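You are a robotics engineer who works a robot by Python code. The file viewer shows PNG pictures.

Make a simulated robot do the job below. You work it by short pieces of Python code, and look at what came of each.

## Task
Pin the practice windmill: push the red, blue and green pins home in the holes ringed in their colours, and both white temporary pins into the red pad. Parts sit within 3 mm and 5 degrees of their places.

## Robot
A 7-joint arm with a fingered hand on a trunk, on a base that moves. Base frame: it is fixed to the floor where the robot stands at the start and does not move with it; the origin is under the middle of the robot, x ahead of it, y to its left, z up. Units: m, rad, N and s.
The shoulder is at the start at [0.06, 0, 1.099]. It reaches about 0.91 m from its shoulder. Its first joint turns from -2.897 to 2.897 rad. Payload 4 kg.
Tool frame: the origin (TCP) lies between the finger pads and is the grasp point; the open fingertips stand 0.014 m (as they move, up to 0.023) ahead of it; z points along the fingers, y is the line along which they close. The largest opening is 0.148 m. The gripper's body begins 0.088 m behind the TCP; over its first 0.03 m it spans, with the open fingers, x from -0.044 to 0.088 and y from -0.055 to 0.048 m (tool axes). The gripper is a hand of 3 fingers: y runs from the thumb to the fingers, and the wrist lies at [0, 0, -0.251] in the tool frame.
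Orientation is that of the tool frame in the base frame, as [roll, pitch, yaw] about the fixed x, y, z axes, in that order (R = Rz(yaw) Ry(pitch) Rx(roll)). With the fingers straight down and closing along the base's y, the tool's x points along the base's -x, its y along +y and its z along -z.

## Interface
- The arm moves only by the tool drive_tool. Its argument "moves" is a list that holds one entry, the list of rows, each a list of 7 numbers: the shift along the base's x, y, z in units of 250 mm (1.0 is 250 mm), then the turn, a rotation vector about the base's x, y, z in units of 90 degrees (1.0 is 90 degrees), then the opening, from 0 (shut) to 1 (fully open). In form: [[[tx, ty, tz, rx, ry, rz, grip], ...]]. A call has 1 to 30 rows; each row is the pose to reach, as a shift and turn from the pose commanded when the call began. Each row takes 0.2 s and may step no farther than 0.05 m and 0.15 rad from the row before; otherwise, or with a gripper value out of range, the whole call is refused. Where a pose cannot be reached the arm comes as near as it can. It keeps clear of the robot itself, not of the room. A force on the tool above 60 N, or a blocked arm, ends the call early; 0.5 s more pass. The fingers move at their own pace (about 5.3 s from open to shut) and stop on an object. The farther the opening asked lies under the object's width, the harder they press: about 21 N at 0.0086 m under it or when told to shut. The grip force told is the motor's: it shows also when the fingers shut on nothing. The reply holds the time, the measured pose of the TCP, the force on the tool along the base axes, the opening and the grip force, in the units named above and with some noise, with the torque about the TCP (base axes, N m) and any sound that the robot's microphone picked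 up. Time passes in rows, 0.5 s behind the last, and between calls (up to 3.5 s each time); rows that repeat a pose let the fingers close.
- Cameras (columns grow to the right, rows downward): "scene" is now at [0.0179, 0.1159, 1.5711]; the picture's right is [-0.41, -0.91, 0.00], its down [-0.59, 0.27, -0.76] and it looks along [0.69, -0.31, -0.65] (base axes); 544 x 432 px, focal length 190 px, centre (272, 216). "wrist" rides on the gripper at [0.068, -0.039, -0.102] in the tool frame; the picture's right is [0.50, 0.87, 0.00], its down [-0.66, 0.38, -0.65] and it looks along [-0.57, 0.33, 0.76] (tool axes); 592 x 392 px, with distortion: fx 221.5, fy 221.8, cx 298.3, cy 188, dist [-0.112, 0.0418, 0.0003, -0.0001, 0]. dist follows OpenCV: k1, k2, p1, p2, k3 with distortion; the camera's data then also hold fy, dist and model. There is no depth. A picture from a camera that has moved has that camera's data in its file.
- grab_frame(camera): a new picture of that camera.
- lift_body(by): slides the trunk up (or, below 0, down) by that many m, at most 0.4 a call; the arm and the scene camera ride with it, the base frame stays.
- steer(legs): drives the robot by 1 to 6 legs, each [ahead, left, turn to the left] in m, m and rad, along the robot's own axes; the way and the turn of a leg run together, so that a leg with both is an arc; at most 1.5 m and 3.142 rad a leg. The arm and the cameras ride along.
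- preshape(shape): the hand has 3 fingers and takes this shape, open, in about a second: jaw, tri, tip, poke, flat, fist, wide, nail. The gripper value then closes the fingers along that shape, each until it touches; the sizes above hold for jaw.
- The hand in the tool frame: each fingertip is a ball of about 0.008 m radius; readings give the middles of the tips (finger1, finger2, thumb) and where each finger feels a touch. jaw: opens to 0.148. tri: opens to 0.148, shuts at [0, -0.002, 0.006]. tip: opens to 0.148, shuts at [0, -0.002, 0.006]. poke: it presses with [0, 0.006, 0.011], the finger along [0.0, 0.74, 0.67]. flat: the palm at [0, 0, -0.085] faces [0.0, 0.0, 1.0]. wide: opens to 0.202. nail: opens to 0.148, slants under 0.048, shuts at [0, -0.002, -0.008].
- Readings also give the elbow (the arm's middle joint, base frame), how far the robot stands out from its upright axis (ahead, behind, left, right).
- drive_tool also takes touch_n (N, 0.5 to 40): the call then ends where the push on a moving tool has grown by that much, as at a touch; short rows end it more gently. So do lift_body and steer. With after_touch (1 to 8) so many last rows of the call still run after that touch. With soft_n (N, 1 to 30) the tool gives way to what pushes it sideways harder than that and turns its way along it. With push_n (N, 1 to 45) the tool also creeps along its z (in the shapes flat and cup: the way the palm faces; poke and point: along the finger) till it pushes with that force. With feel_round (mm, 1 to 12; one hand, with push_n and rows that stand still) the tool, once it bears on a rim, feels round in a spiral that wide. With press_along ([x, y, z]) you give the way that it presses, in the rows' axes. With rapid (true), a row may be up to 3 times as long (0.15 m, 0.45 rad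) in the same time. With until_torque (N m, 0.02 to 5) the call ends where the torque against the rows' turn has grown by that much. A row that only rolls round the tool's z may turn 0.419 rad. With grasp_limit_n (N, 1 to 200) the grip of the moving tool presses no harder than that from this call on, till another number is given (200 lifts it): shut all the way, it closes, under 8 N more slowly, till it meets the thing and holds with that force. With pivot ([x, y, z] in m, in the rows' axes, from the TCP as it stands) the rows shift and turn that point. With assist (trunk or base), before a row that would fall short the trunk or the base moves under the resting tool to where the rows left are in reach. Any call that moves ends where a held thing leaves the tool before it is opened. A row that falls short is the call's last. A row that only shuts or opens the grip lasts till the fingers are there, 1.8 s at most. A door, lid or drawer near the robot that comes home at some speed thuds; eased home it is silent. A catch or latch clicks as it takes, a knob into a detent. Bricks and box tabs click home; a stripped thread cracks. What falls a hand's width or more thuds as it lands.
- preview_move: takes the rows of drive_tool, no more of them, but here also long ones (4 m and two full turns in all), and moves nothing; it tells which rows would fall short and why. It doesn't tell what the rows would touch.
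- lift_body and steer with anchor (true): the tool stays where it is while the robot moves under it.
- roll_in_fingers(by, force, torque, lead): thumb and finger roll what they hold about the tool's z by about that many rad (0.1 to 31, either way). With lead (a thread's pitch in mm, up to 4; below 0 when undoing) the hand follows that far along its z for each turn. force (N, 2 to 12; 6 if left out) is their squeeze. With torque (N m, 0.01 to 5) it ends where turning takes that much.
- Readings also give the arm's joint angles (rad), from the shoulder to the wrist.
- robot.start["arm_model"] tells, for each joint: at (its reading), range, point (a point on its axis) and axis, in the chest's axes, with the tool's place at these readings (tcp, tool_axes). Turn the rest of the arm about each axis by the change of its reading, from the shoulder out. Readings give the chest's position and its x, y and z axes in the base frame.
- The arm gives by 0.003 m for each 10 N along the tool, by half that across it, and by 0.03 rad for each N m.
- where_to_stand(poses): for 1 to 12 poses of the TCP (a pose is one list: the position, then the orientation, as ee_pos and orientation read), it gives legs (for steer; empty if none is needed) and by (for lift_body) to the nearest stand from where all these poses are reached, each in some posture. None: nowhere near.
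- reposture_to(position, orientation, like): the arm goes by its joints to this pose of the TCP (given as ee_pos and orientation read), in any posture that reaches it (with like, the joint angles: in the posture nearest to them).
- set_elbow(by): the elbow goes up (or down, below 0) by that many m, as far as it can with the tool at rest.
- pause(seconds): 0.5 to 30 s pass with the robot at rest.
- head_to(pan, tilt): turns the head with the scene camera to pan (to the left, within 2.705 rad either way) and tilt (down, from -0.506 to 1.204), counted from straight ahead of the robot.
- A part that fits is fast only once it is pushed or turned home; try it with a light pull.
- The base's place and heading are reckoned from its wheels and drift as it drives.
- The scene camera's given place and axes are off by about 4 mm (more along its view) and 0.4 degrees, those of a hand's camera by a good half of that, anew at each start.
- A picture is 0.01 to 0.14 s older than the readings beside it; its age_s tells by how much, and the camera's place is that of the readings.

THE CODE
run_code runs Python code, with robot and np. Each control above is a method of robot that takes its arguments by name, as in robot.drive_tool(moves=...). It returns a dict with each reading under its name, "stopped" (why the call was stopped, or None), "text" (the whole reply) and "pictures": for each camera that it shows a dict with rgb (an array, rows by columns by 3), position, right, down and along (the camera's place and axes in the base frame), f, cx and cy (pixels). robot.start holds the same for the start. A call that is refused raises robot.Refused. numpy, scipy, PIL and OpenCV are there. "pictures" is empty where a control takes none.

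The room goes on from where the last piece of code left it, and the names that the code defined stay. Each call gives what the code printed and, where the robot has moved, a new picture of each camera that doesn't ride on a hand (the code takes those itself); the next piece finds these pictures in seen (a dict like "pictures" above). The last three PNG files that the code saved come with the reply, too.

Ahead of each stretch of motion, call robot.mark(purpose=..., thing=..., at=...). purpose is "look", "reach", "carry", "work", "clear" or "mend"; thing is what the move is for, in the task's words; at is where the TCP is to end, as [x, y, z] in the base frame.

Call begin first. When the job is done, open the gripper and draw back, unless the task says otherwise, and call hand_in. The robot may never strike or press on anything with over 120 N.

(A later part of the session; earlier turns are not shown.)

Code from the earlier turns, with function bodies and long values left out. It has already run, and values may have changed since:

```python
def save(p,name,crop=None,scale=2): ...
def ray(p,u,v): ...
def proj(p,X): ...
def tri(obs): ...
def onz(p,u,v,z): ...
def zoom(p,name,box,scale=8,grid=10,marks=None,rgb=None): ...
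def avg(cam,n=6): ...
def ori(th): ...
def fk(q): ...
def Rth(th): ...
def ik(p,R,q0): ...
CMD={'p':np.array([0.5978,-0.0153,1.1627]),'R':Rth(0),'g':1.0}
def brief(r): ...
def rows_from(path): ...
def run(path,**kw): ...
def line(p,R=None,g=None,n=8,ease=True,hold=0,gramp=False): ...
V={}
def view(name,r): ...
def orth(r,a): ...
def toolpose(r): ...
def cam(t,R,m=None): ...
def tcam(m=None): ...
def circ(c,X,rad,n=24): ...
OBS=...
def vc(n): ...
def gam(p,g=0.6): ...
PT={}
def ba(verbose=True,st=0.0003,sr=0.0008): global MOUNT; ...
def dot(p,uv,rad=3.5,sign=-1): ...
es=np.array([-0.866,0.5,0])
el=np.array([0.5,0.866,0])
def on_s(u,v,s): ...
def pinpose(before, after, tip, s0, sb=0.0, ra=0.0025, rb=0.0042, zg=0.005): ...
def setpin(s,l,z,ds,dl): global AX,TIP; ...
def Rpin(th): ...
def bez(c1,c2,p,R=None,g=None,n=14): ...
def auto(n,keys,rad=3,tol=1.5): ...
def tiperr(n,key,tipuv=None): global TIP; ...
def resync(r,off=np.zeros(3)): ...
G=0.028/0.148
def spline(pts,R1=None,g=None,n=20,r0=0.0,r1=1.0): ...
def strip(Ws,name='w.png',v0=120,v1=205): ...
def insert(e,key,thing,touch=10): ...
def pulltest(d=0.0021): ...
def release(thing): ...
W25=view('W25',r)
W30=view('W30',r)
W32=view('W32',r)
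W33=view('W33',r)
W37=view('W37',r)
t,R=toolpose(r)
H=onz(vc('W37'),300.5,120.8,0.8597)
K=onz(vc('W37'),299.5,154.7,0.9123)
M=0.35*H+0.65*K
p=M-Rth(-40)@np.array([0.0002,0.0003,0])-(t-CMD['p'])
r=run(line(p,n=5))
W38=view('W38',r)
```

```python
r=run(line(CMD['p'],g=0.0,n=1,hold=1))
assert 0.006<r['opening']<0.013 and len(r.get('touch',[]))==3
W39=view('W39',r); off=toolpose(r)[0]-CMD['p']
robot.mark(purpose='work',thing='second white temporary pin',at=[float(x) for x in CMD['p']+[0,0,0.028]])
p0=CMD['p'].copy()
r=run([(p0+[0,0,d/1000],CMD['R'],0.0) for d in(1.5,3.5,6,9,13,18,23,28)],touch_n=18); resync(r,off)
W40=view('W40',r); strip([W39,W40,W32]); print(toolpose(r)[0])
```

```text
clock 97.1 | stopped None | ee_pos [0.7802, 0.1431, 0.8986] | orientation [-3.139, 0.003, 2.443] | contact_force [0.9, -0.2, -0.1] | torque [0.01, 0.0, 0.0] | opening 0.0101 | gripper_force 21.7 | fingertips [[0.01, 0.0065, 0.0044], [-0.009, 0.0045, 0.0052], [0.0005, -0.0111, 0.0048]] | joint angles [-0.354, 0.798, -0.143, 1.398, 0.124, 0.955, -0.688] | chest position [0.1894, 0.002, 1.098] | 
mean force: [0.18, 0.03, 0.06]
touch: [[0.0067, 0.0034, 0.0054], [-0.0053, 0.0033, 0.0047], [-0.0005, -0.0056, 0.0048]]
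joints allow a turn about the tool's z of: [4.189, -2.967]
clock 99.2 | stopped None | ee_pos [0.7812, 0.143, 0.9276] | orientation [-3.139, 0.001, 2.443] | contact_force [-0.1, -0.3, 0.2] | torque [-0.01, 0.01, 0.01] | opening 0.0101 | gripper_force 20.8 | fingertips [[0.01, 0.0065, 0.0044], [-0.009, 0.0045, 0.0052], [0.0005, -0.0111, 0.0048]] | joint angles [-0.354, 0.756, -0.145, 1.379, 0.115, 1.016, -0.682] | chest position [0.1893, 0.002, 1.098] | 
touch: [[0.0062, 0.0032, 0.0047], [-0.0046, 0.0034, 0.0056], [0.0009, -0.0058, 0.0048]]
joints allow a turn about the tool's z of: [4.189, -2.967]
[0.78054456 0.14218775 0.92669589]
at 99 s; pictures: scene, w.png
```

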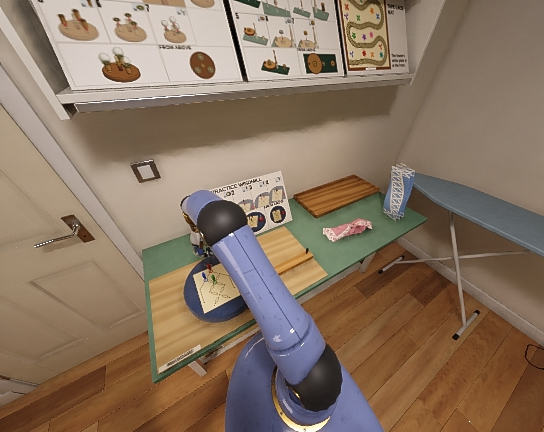

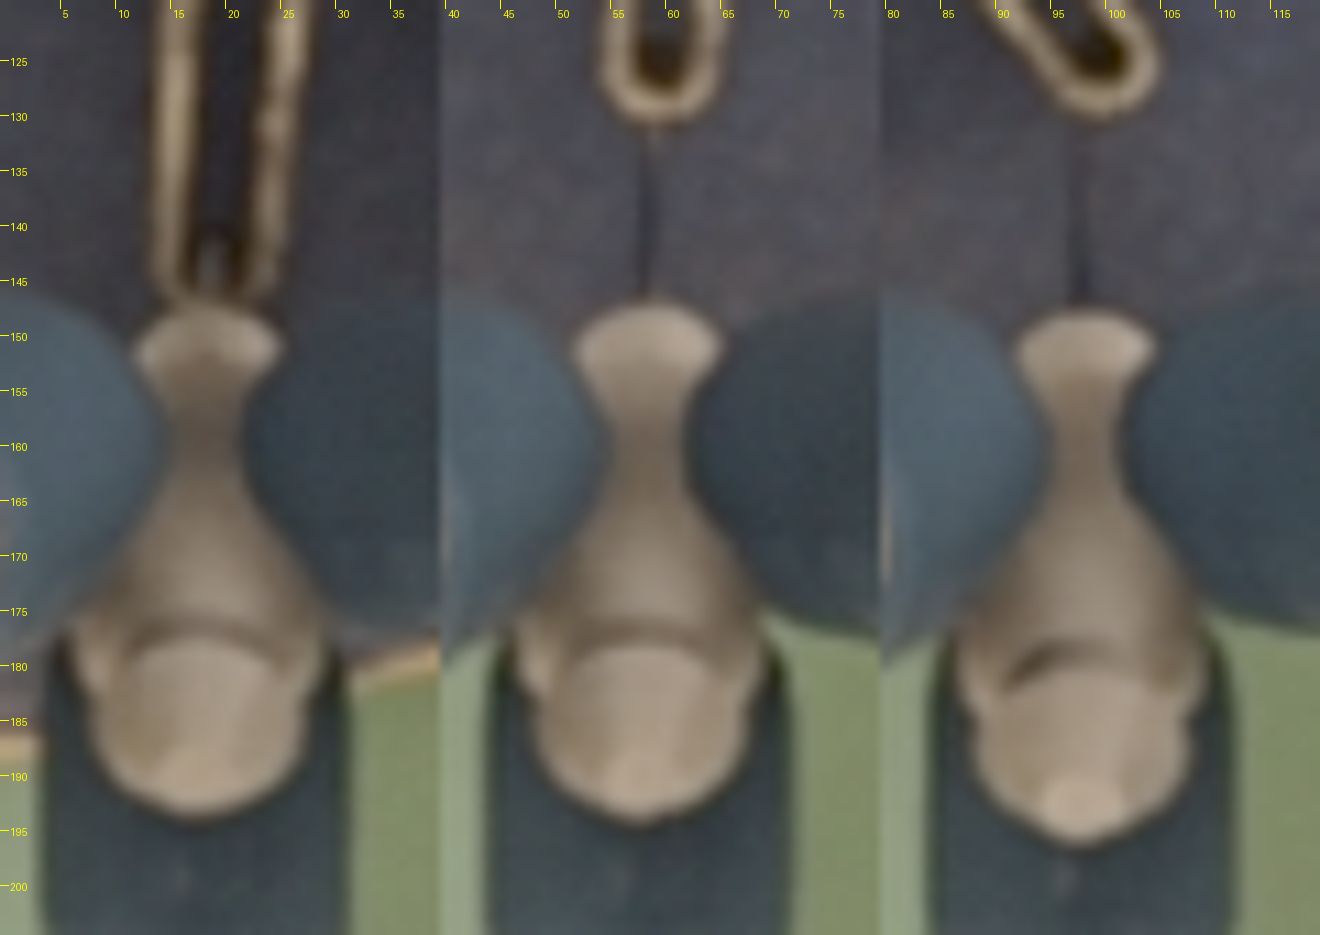

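```python
setpin(0.1,0.9,56.6,0.2,0.6)
R=Rpin(-40); p=PT['pad2']+[0,0,0.022]-R@TIP+[0.0007,0.0012,0]; print(p,R@AX)
robot.mark(purpose='carry',thing='second white temporary pin',at=[float(x) for x in p-[0,0,0.04]])
r=run(spline([CMD['p']+[0,0,0.055],p+[0.012,0.018,0.035],p],R,n=12))
W41=view('W41',r); zoom(W41,'w2.png',(265,85,335,200),9,grid=5,marks=[proj(tcam(),TIP)],rgb=gam(W41))
auto('W41',['pad2']+['d%d'%i for i in range(1,9)],3.7,tol=2.5)
print(np.asarray(W41['rgb'],float)[126:146,294:304,0].round(0))
```

```text
[0.70503471 0.02825109 0.96043807] [ 0.  0. -1.]
clock 101.8 | stopped None | ee_pos [0.7038, 0.0271, 0.958] | orientation [-3.133, 0.001, 2.442] | contact_force [0.5, 0.8, 0.2] | torque [-0.03, -0.03, 0.0] | opening 0.0102 | gripper_force 21.3 | fingertips [[0.01, 0.0065, 0.0044], [-0.009, 0.0045, 0.0052], [0.0005, -0.0111, 0.0048]] | joint angles [-0.227, 0.466, -0.209, 1.789, 0.11, 0.902, -0.902] | chest position [0.1883, 0.0006, 1.0973] | 
touch: [[0.0058, 0.0036, 0.0052], [-0.0056, 0.0026, 0.0048], [0.0, -0.0056, 0.0057]]
joints allow a turn about the tool's z of: [4.712, -2.967]
pad2 [0.6 0.5] True; d2 [0.5 0.2] True; d3 [0.5 0.2] True; d4 [0.6 0.2] True; d7 [ 0.9 -0.2] True; 
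[[119. 118. 117. 113. 109. 106. 104. 104. 107. 110.]
 [120. 120. 118. 117. 117. 115. 116. 114. 115. 116.]
 [121. 120. 120. 119. 120. 120. 119. 117. 118. 117.]
 [122. 119. 121. 120. 120. 120. 120. 119. 119. 119.]
 [121. 120. 120. 121. 121. 119. 122. 122. 121. 120.]
 [122. 120. 121. 119. 115. 112. 119. 121. 121. 120.]
 [121. 121. 119. 117. 104.  98. 114. 121. 121. 120.]
 [121. 120. 120. 115.  99.  91. 110. 119. 118. 119.]
 [117. 117. 117. 112.  94.  88. 106. 113. 111. 109.]
 [101. 101. 100.  98.  83.  79.  92.  93.  86.  82.]
 [ 71.  71.  72.  71.  64.  67.  73.  66.  58.  56.]
 [ 53.  52.  52.  55.  53.  62.  65.  57.  49.  46.]
 [ 47.  48.  48.  51.  52.  60.  63.  55.  48.  45.]
 [ 48.  48.  50.  52.  53.  61.  62.  52.  46.  45.]
 [ 51.  49.  52.  53.  55.  61.  63.  51.  46.  46.]
 [ 51.  50.  52.  57.  58.  63.  63.  54.  46.  46.]
 [ 51.  49.  54.  65.  65.  66.  66.  55.  49.  51.]
 [ 50.  51.  55.  68.  69.  67.  63.  53.  49.  50.]
 [ 49.  51.  56.  68.  71.  69.  63.  54.  49.  49.]
 [ 51.  51.  57.  72.  72.  70.  63.  56.  51.  50.]]
at 102 s; pictures: scene, w2.png
```

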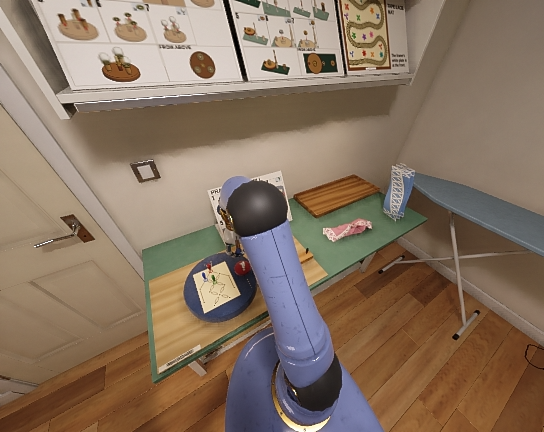

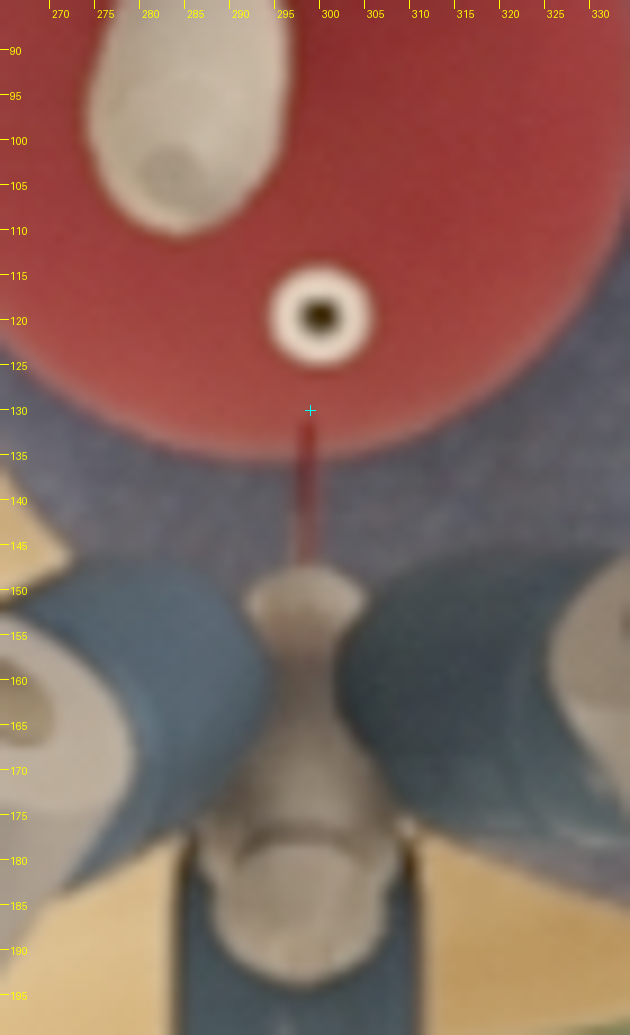

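```python
print(np.asarray(W33['rgb'],float)[126:140,294:304,0].round(0))
strip([W33,W41,W25])
for n,k,uv in(('W35','pad1',(298.3,141.8)),('W27','G',(299.2,143.0)),('W19','B',(299.6,144)),('W10','R',(298.5,141.8))):
    t,R=toolpose(V[n]['r']); h=R.T@(onz(vc(n),*uv,PT[k][2])-t); print(n,np.round([h@es*1e3,h@el*1e3,h[2]*1e3],2))
```

```text
[[115. 115. 113. 111. 107. 106. 106. 105. 108. 112.]
 [114. 115. 114. 114. 114. 114. 113. 113. 114. 115.]
 [114. 114. 114. 113. 114. 114. 114. 114. 114. 115.]
 [115. 115. 115. 114. 112. 112. 115. 115. 116. 116.]
 [115. 116. 114. 113. 110. 112. 115. 116. 115. 116.]
 [115. 116. 114. 114. 105. 107. 113. 116. 116. 117.]
 [116. 115. 115. 113. 102. 104. 113. 115. 117. 117.]
 [117. 115. 114. 111. 100. 102. 112. 116. 118. 118.]
 [118. 116. 113. 110.  98. 101. 112. 116. 118. 119.]
 [116. 116. 111. 104.  96. 102. 112. 117. 118. 119.]
 [118. 117. 111.  97.  91. 100. 112. 116. 119. 120.]
 [118. 116. 110.  95.  88. 100. 111. 117. 119. 120.]
 [118. 118. 110.  93.  88.  99. 112. 116. 119. 118.]
 [119. 116. 110.  93.  87.  98. 111. 118. 119. 119.]]
W35 [-1.08  0.4  36.14]
W27 [-0.21  1.04 36.01]
W19 [ 2.06  1.34 38.59]
W10 [-0.43  0.54 37.32]
at 102 s; pictures: w.png
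```

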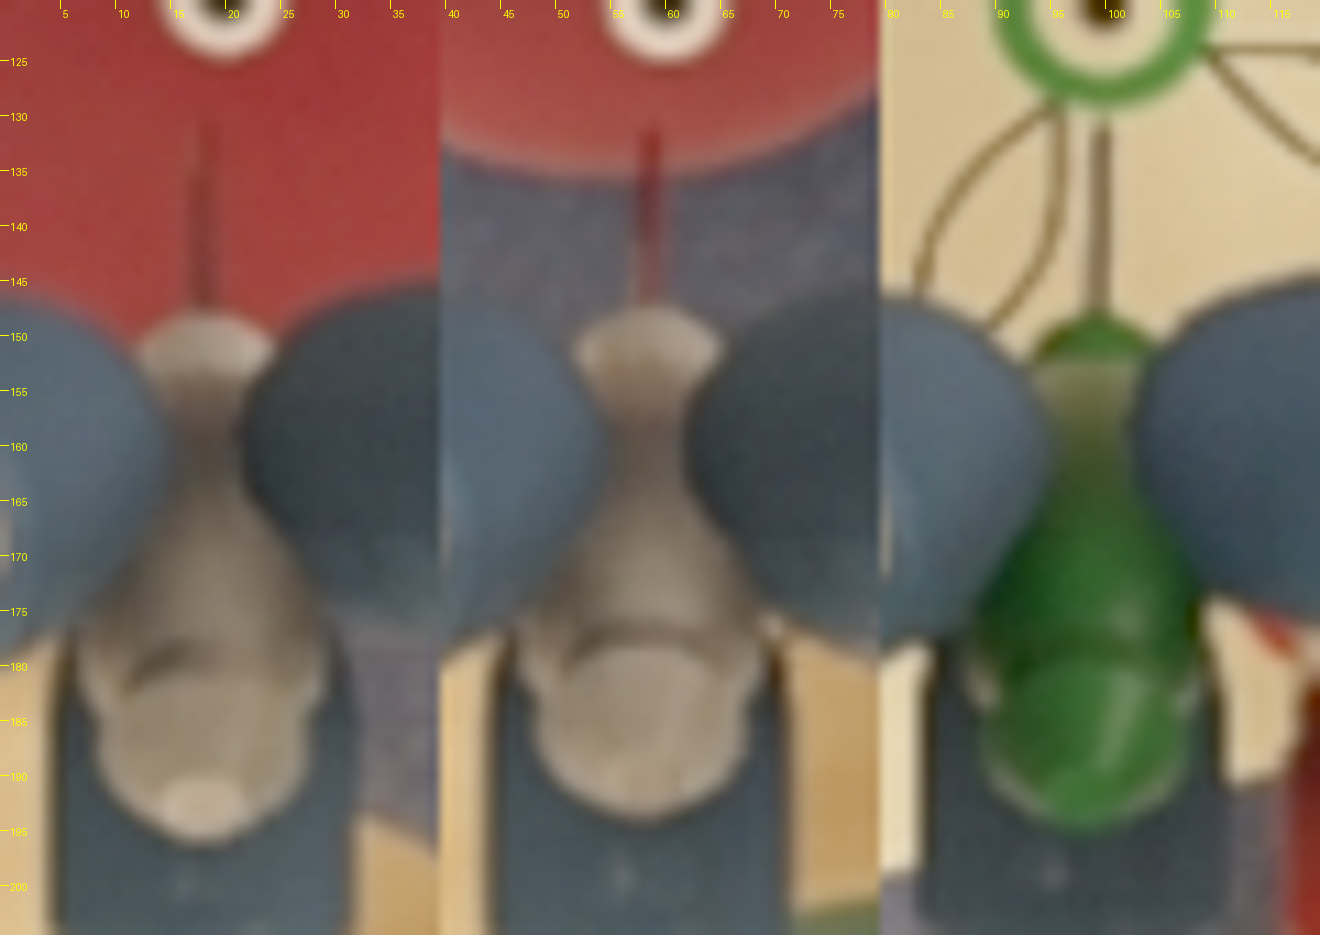

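```python
setpin(0.35,0.75,55.2,0.6,0.5)
e=tiperr('W41','pad2',(298.8,131.3))
r=run(line(CMD['p']+e+[0,0,0.0035],n=4))
W42=view('W42',r); zoom(W42,'w2.png',(270,105,330,165),16,grid=5,marks=[proj(tcam(),TIP)],rgb=gam(W42,0.8))
```

```text
TIP [ 0.04  0.82 55.19] hole-tip mm [ -0.08   0.93 -21.13] axis [ 0.008 -0.    -1.   ] fk-cmd [-0.39 -1.64 -2.28]
clock 102.9 | stopped None | ee_pos [0.705, 0.0273, 0.9412] | orientation [-3.133, 0.001, 2.442] | contact_force [0.5, 0.6, -0.3] | torque [0.0, 0.01, -0.02] | opening 0.0102 | gripper_force 21.2 | fingertips [[0.01, 0.0065, 0.0044], [-0.009, 0.0045, 0.0052], [0.0005, -0.0111, 0.0048]] | joint angles [-0.223, 0.496, -0.202, 1.805, 0.117, 0.859, -0.904] | chest position [0.1882, 0.0006, 1.0973] | 
touch: [[0.0065, 0.0028, 0.0051], [-0.0042, 0.0029, 0.0044], [0.0003, -0.0062, 0.0046]]
joints allow a turn about the tool's z of: [4.712, -2.967]
at 103 s; pictures: scene, w2.png
```

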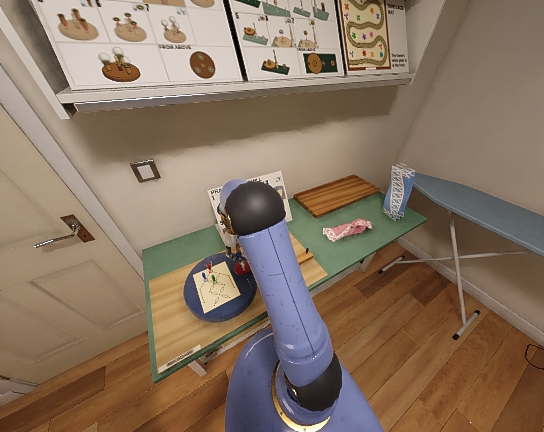

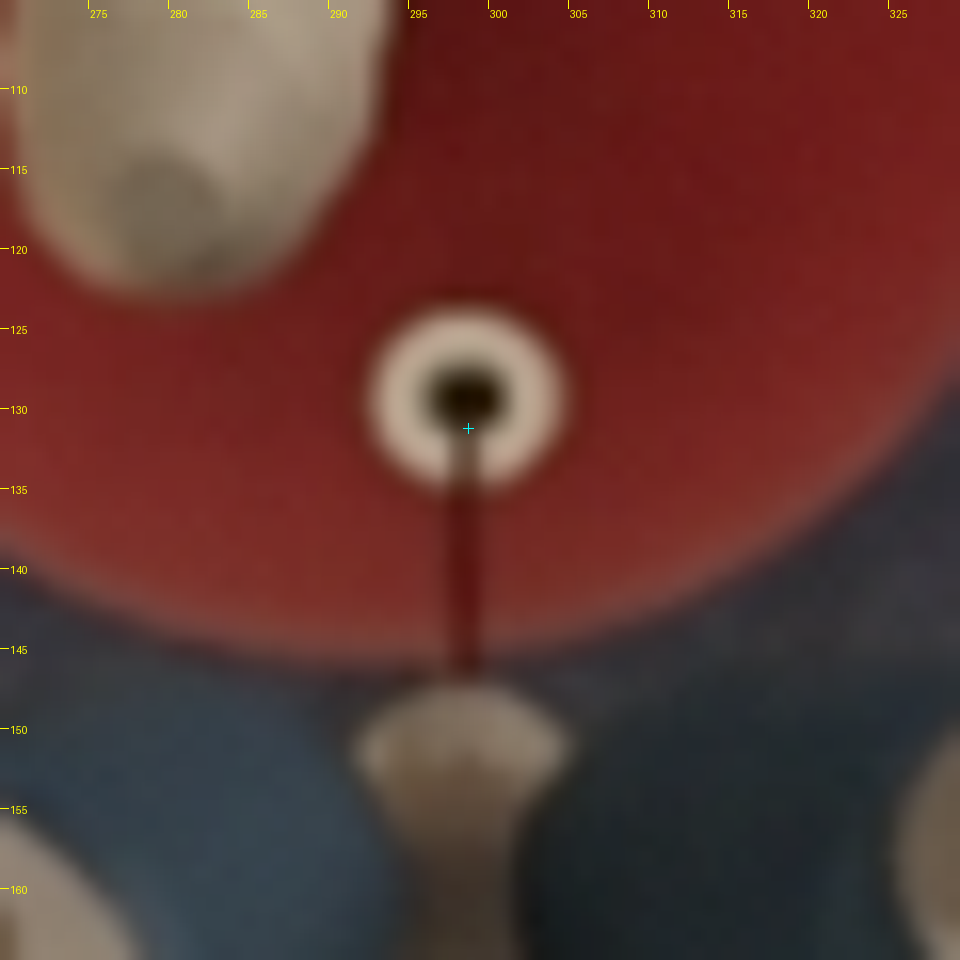

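```python
OBS['W42']={'pad2':(298.7,129.4)}
e=tiperr('W42','pad2',(298.6,131.3))
r=insert(e,'pad2','second white temporary pin')
W43=view('W43',r); zoom(W43,'w2.png',(255,105,335,205),10,grid=5,rgb=gam(W43))
```

```text
TIP [-0.04  0.69 55.19] hole-tip mm [-0.11  0.07 -3.06] axis [ 0.006 -0.    -1.   ] fk-cmd [-0.84 -1.76 -2.72]
clock 104.7 | stopped None | ee_pos [0.7041, 0.0281, 0.9322] | orientation [-3.133, 0.001, 2.442] | contact_force [-0.1, -1.0, 0.9] | torque [0.01, -0.04, 0.01] | opening 0.0102 | gripper_force 21.3 | fingertips [[0.01, 0.0065, 0.0044], [-0.009, 0.0045, 0.0052], [0.0005, -0.0111, 0.0048]] | joint angles [-0.222, 0.51, -0.199, 1.815, 0.12, 0.834, -0.906] | chest position [0.1882, 0.0007, 1.0973] | 
touch: [[0.0047, 0.0031, 0.0049], [-0.0046, 0.003, 0.0043], [0.0005, -0.006, 0.0057]]
joints allow a turn about the tool's z of: [4.712, -2.967]
clock 107.6 | stopped stopped in row 12: the force on the tool changed by as much as was asked; the commanded pose now lies on the row's line, as far along as the tool got | ee_pos [0.7043, 0.0274, 0.9192] | orientation [-3.133, 0.001, 2.442] | contact_force [-0.7, -0.4, 2.7] | torque [-0.01, -0.01, 0.0] | opening 0.0103 | gripper_force 21.1 | fingertips [[0.01, 0.0065, 0.0044], [-0.009, 0.0045, 0.0052], [0.0005, -0.0111, 0.0048]] | joint angles [-0.216, 0.531, -0.192, 1.824, 0.124, 0.803, -0.909] | chest position [0.188, 0.0006, 1.0972] | 
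touch: [[0.0051, 0.003, 0.0046], [-0.0055, 0.0026, 0.0045], [0.0, -0.0062, 0.0045]]
joints allow a turn about the tool's z of: [4.712, -2.967]
heard: snap
stopped in row 12: the force on the tool changed by as much as was asked; the commanded pose now lies on the row's line, as far along as the tool got
resync [0.70468402 0.02942293 0.92091143]
tip-hole [ -0.21515455   0.36539499 -18.02312132]
at 108 s; pictures: scene, w2.png
```

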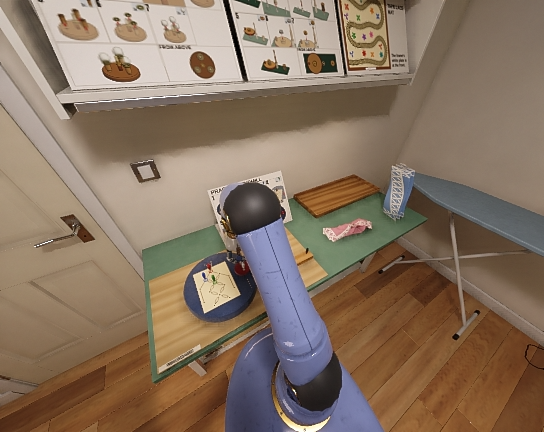

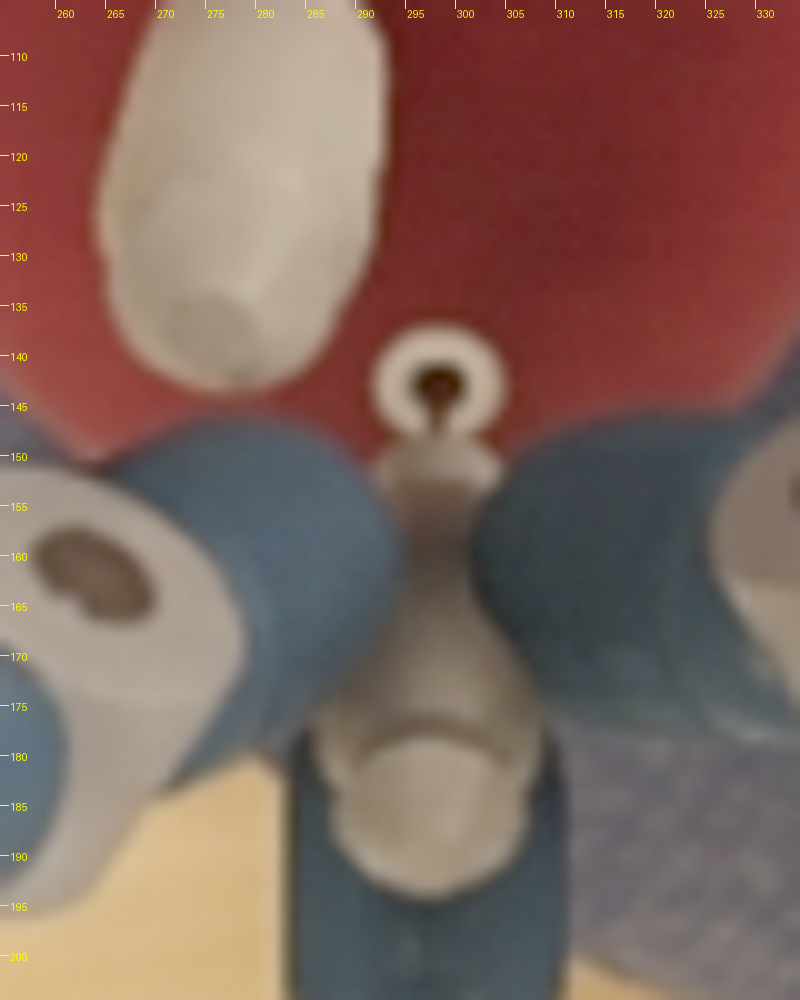

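```python
r,dz=pulltest(0.003)
if r['mean force'][2]<-0.7:
    p=np.array([0.62,0.04,1.03])
    robot.mark(purpose='clear',thing='second white temporary pin',at=[float(x) for x in p])
    path=spline([CMD['p']+[0,0,0.04],CMD['p']+[0,0,0.085],p],Rth(-40),G,n=14)
    path=[(a,b,G if a[2]<0.975 else 1.0) for a,b,c in path]
    r=run(line(CMD['p'],g=G,n=1)+path)
    W44=view('W44',r); save(W44,'w.png')
```

```text
clock 108.7 | stopped None | ee_pos [0.7039, 0.0286, 0.92] | orientation [-3.133, 0.001, 2.442] | contact_force [-0.1, 0.2, -2.1] | torque [0.01, 0.02, 0.01] | opening 0.0103 | gripper_force 21.0 | fingertips [[0.01, 0.0065, 0.0044], [-0.009, 0.0045, 0.0052], [0.0005, -0.0111, 0.0048]] | joint angles [-0.216, 0.527, -0.192, 1.824, 0.122, 0.806, -0.908] | chest position [0.1884, 0.0006, 1.0973] | 
mean force: [0.97, -0.24, -2.16]
touch: [[0.0046, 0.003, 0.0056], [-0.0046, 0.0029, 0.0043], [0.0006, -0.0063, 0.0052]]
joints allow a turn about the tool's z of: [4.712, -2.967]
rose mm 1.803189928129778 mean force [0.97, -0.24, -2.16]
clock 112.8 | stopped None | ee_pos [0.6196, 0.0397, 1.0278] | orientation [3.138, 0.004, 2.442] | contact_force [0.3, 0.3, 0.2] | torque [0.0, -0.05, 0.0] | opening 0.1466 | gripper_force 0.1 | fingertips [[0.0717, 0.0409, 0.0055], [-0.0708, 0.0411, 0.0052], [0.0, -0.0825, 0.0052]] | joint angles [-0.284, 0.134, -0.195, 2.025, 0.03, 0.981, -0.796] | chest position [0.1881, 0.0006, 1.0973] | 
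joints allow a turn about the tool's z of: [3.84, -2.269]
at 113 s; pictures: scene, w.png
```

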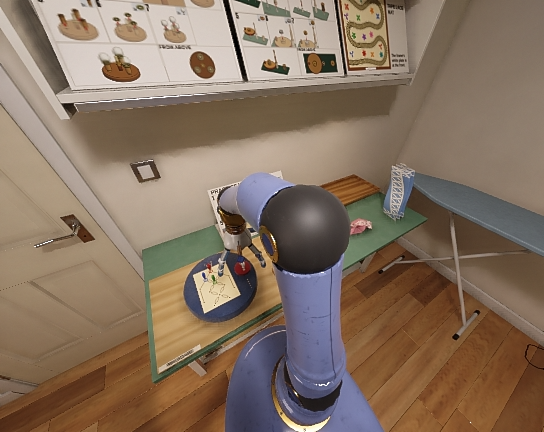

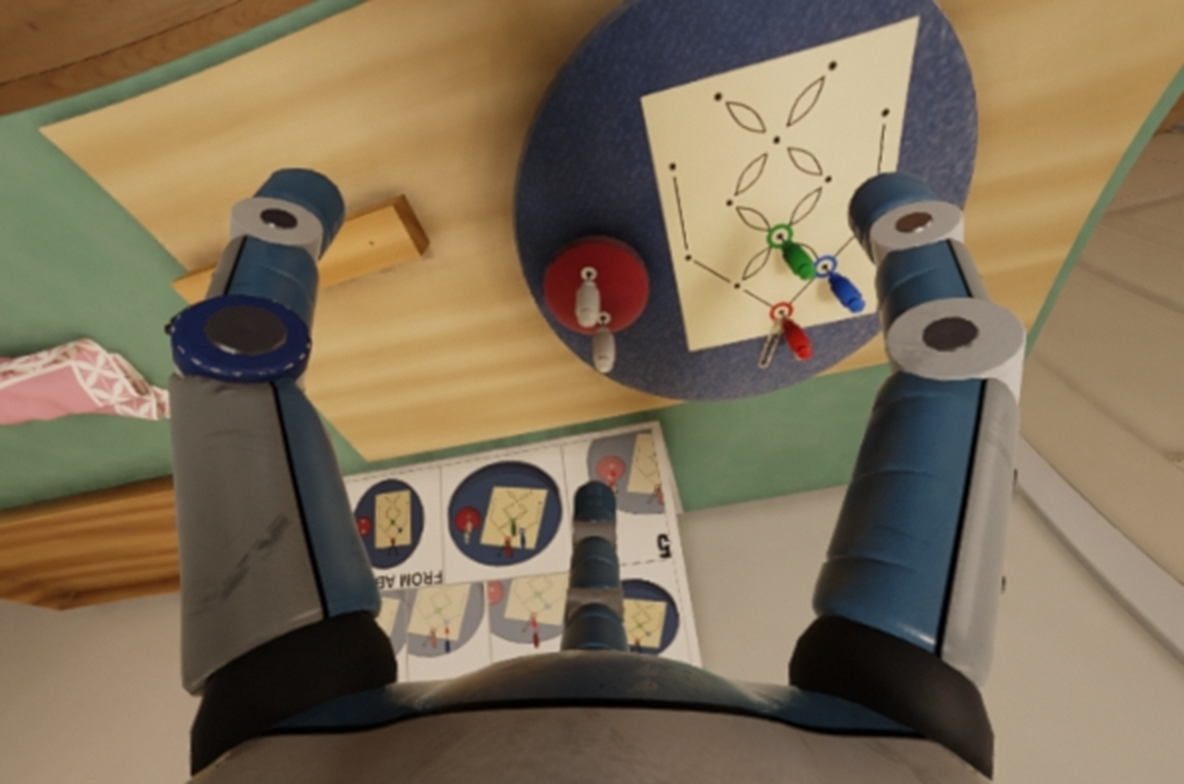

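```python
ks=['R','B','G','pad1','pad2']
m=proj(vc('W44'),[PT[k] for k in ks]+[PT[k]+[0,0,0.052] for k in ks])
zoom(W44,'w.png',(275,105,445,195),8,marks=m)
auto('W44',['d%d'%i for i in range(1,7)],3,tol=2.5)
S9=avg('scene',2); zoom(S9,'s.png',(175,235,335,330),8)
```

```text
d1 [-0.5 -0.3] True; d2 [-0.4 -0.3] True; d3 [-0.6 -0.4] True; d4 [-0.4 -0.3] True; d5 [-0.5 -0.3] True; d6 [-0.5 -0.3] True;
at 113 s; pictures: w.png, s.png
```

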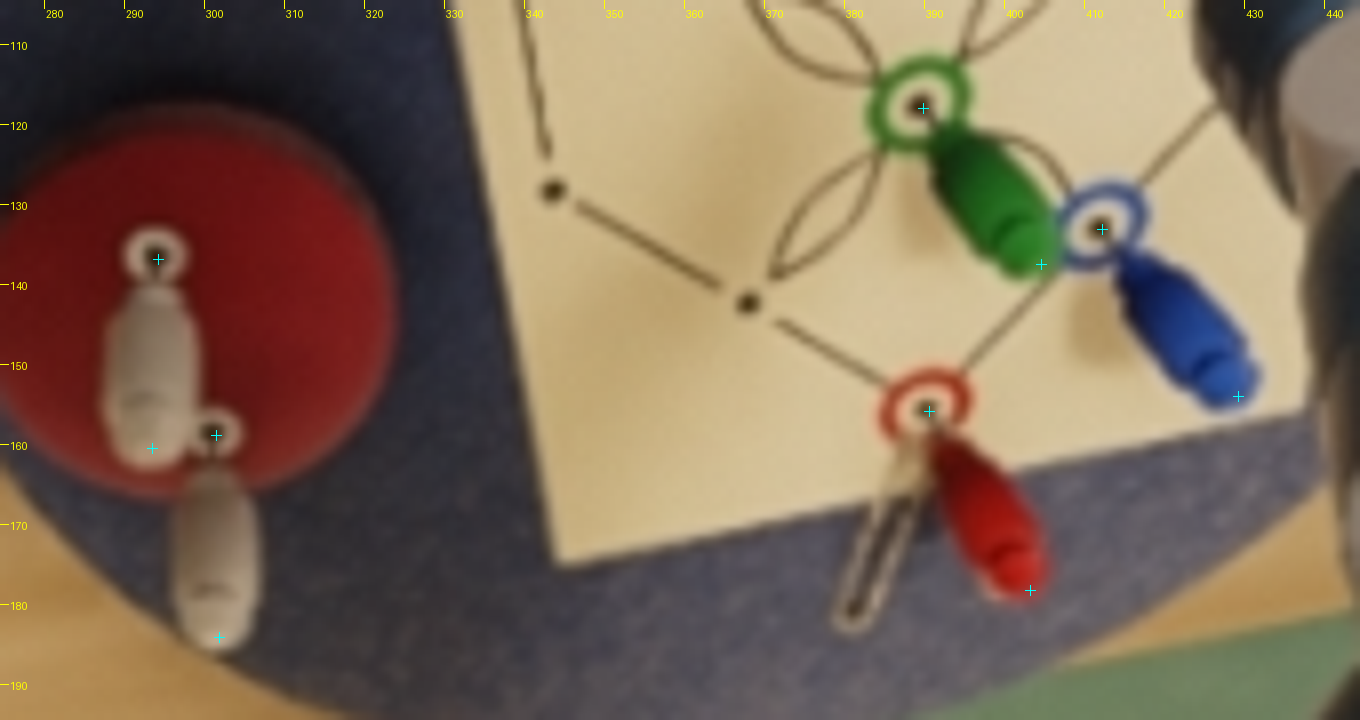

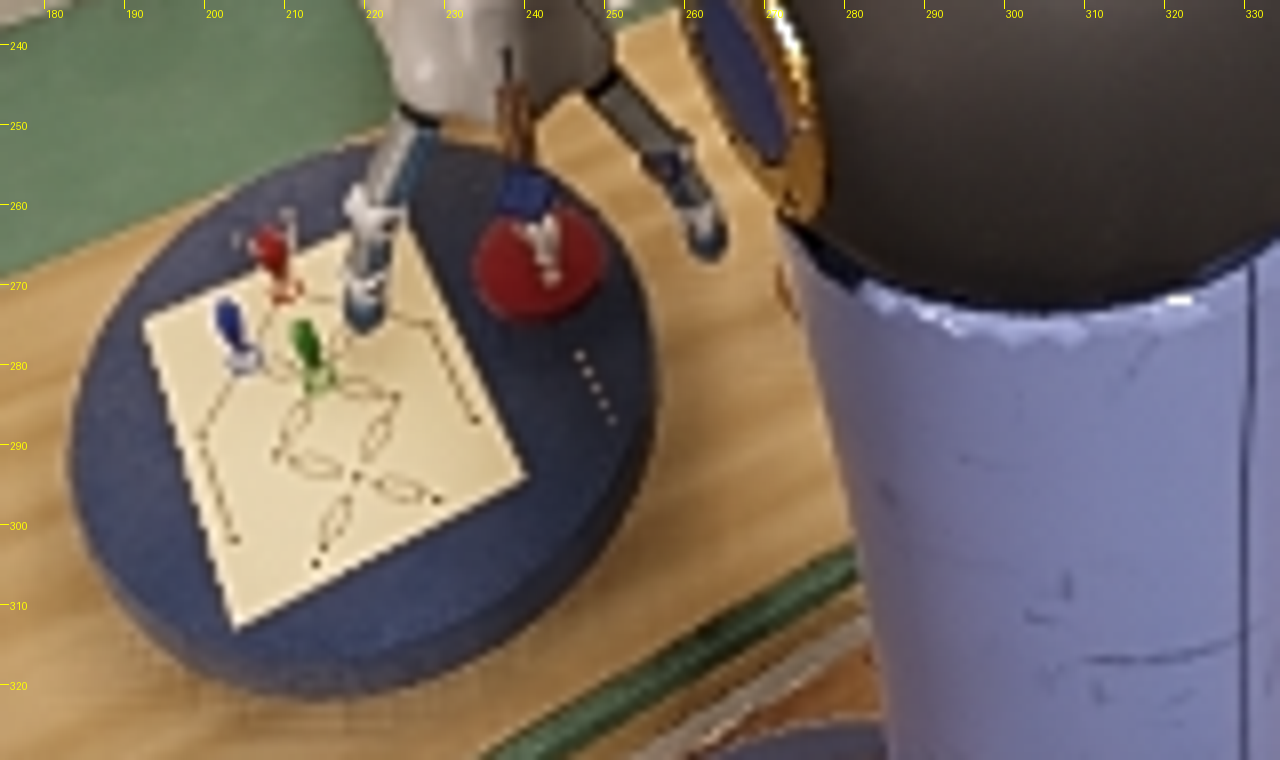

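Request:
hand_in()

```text
Handed in.
```

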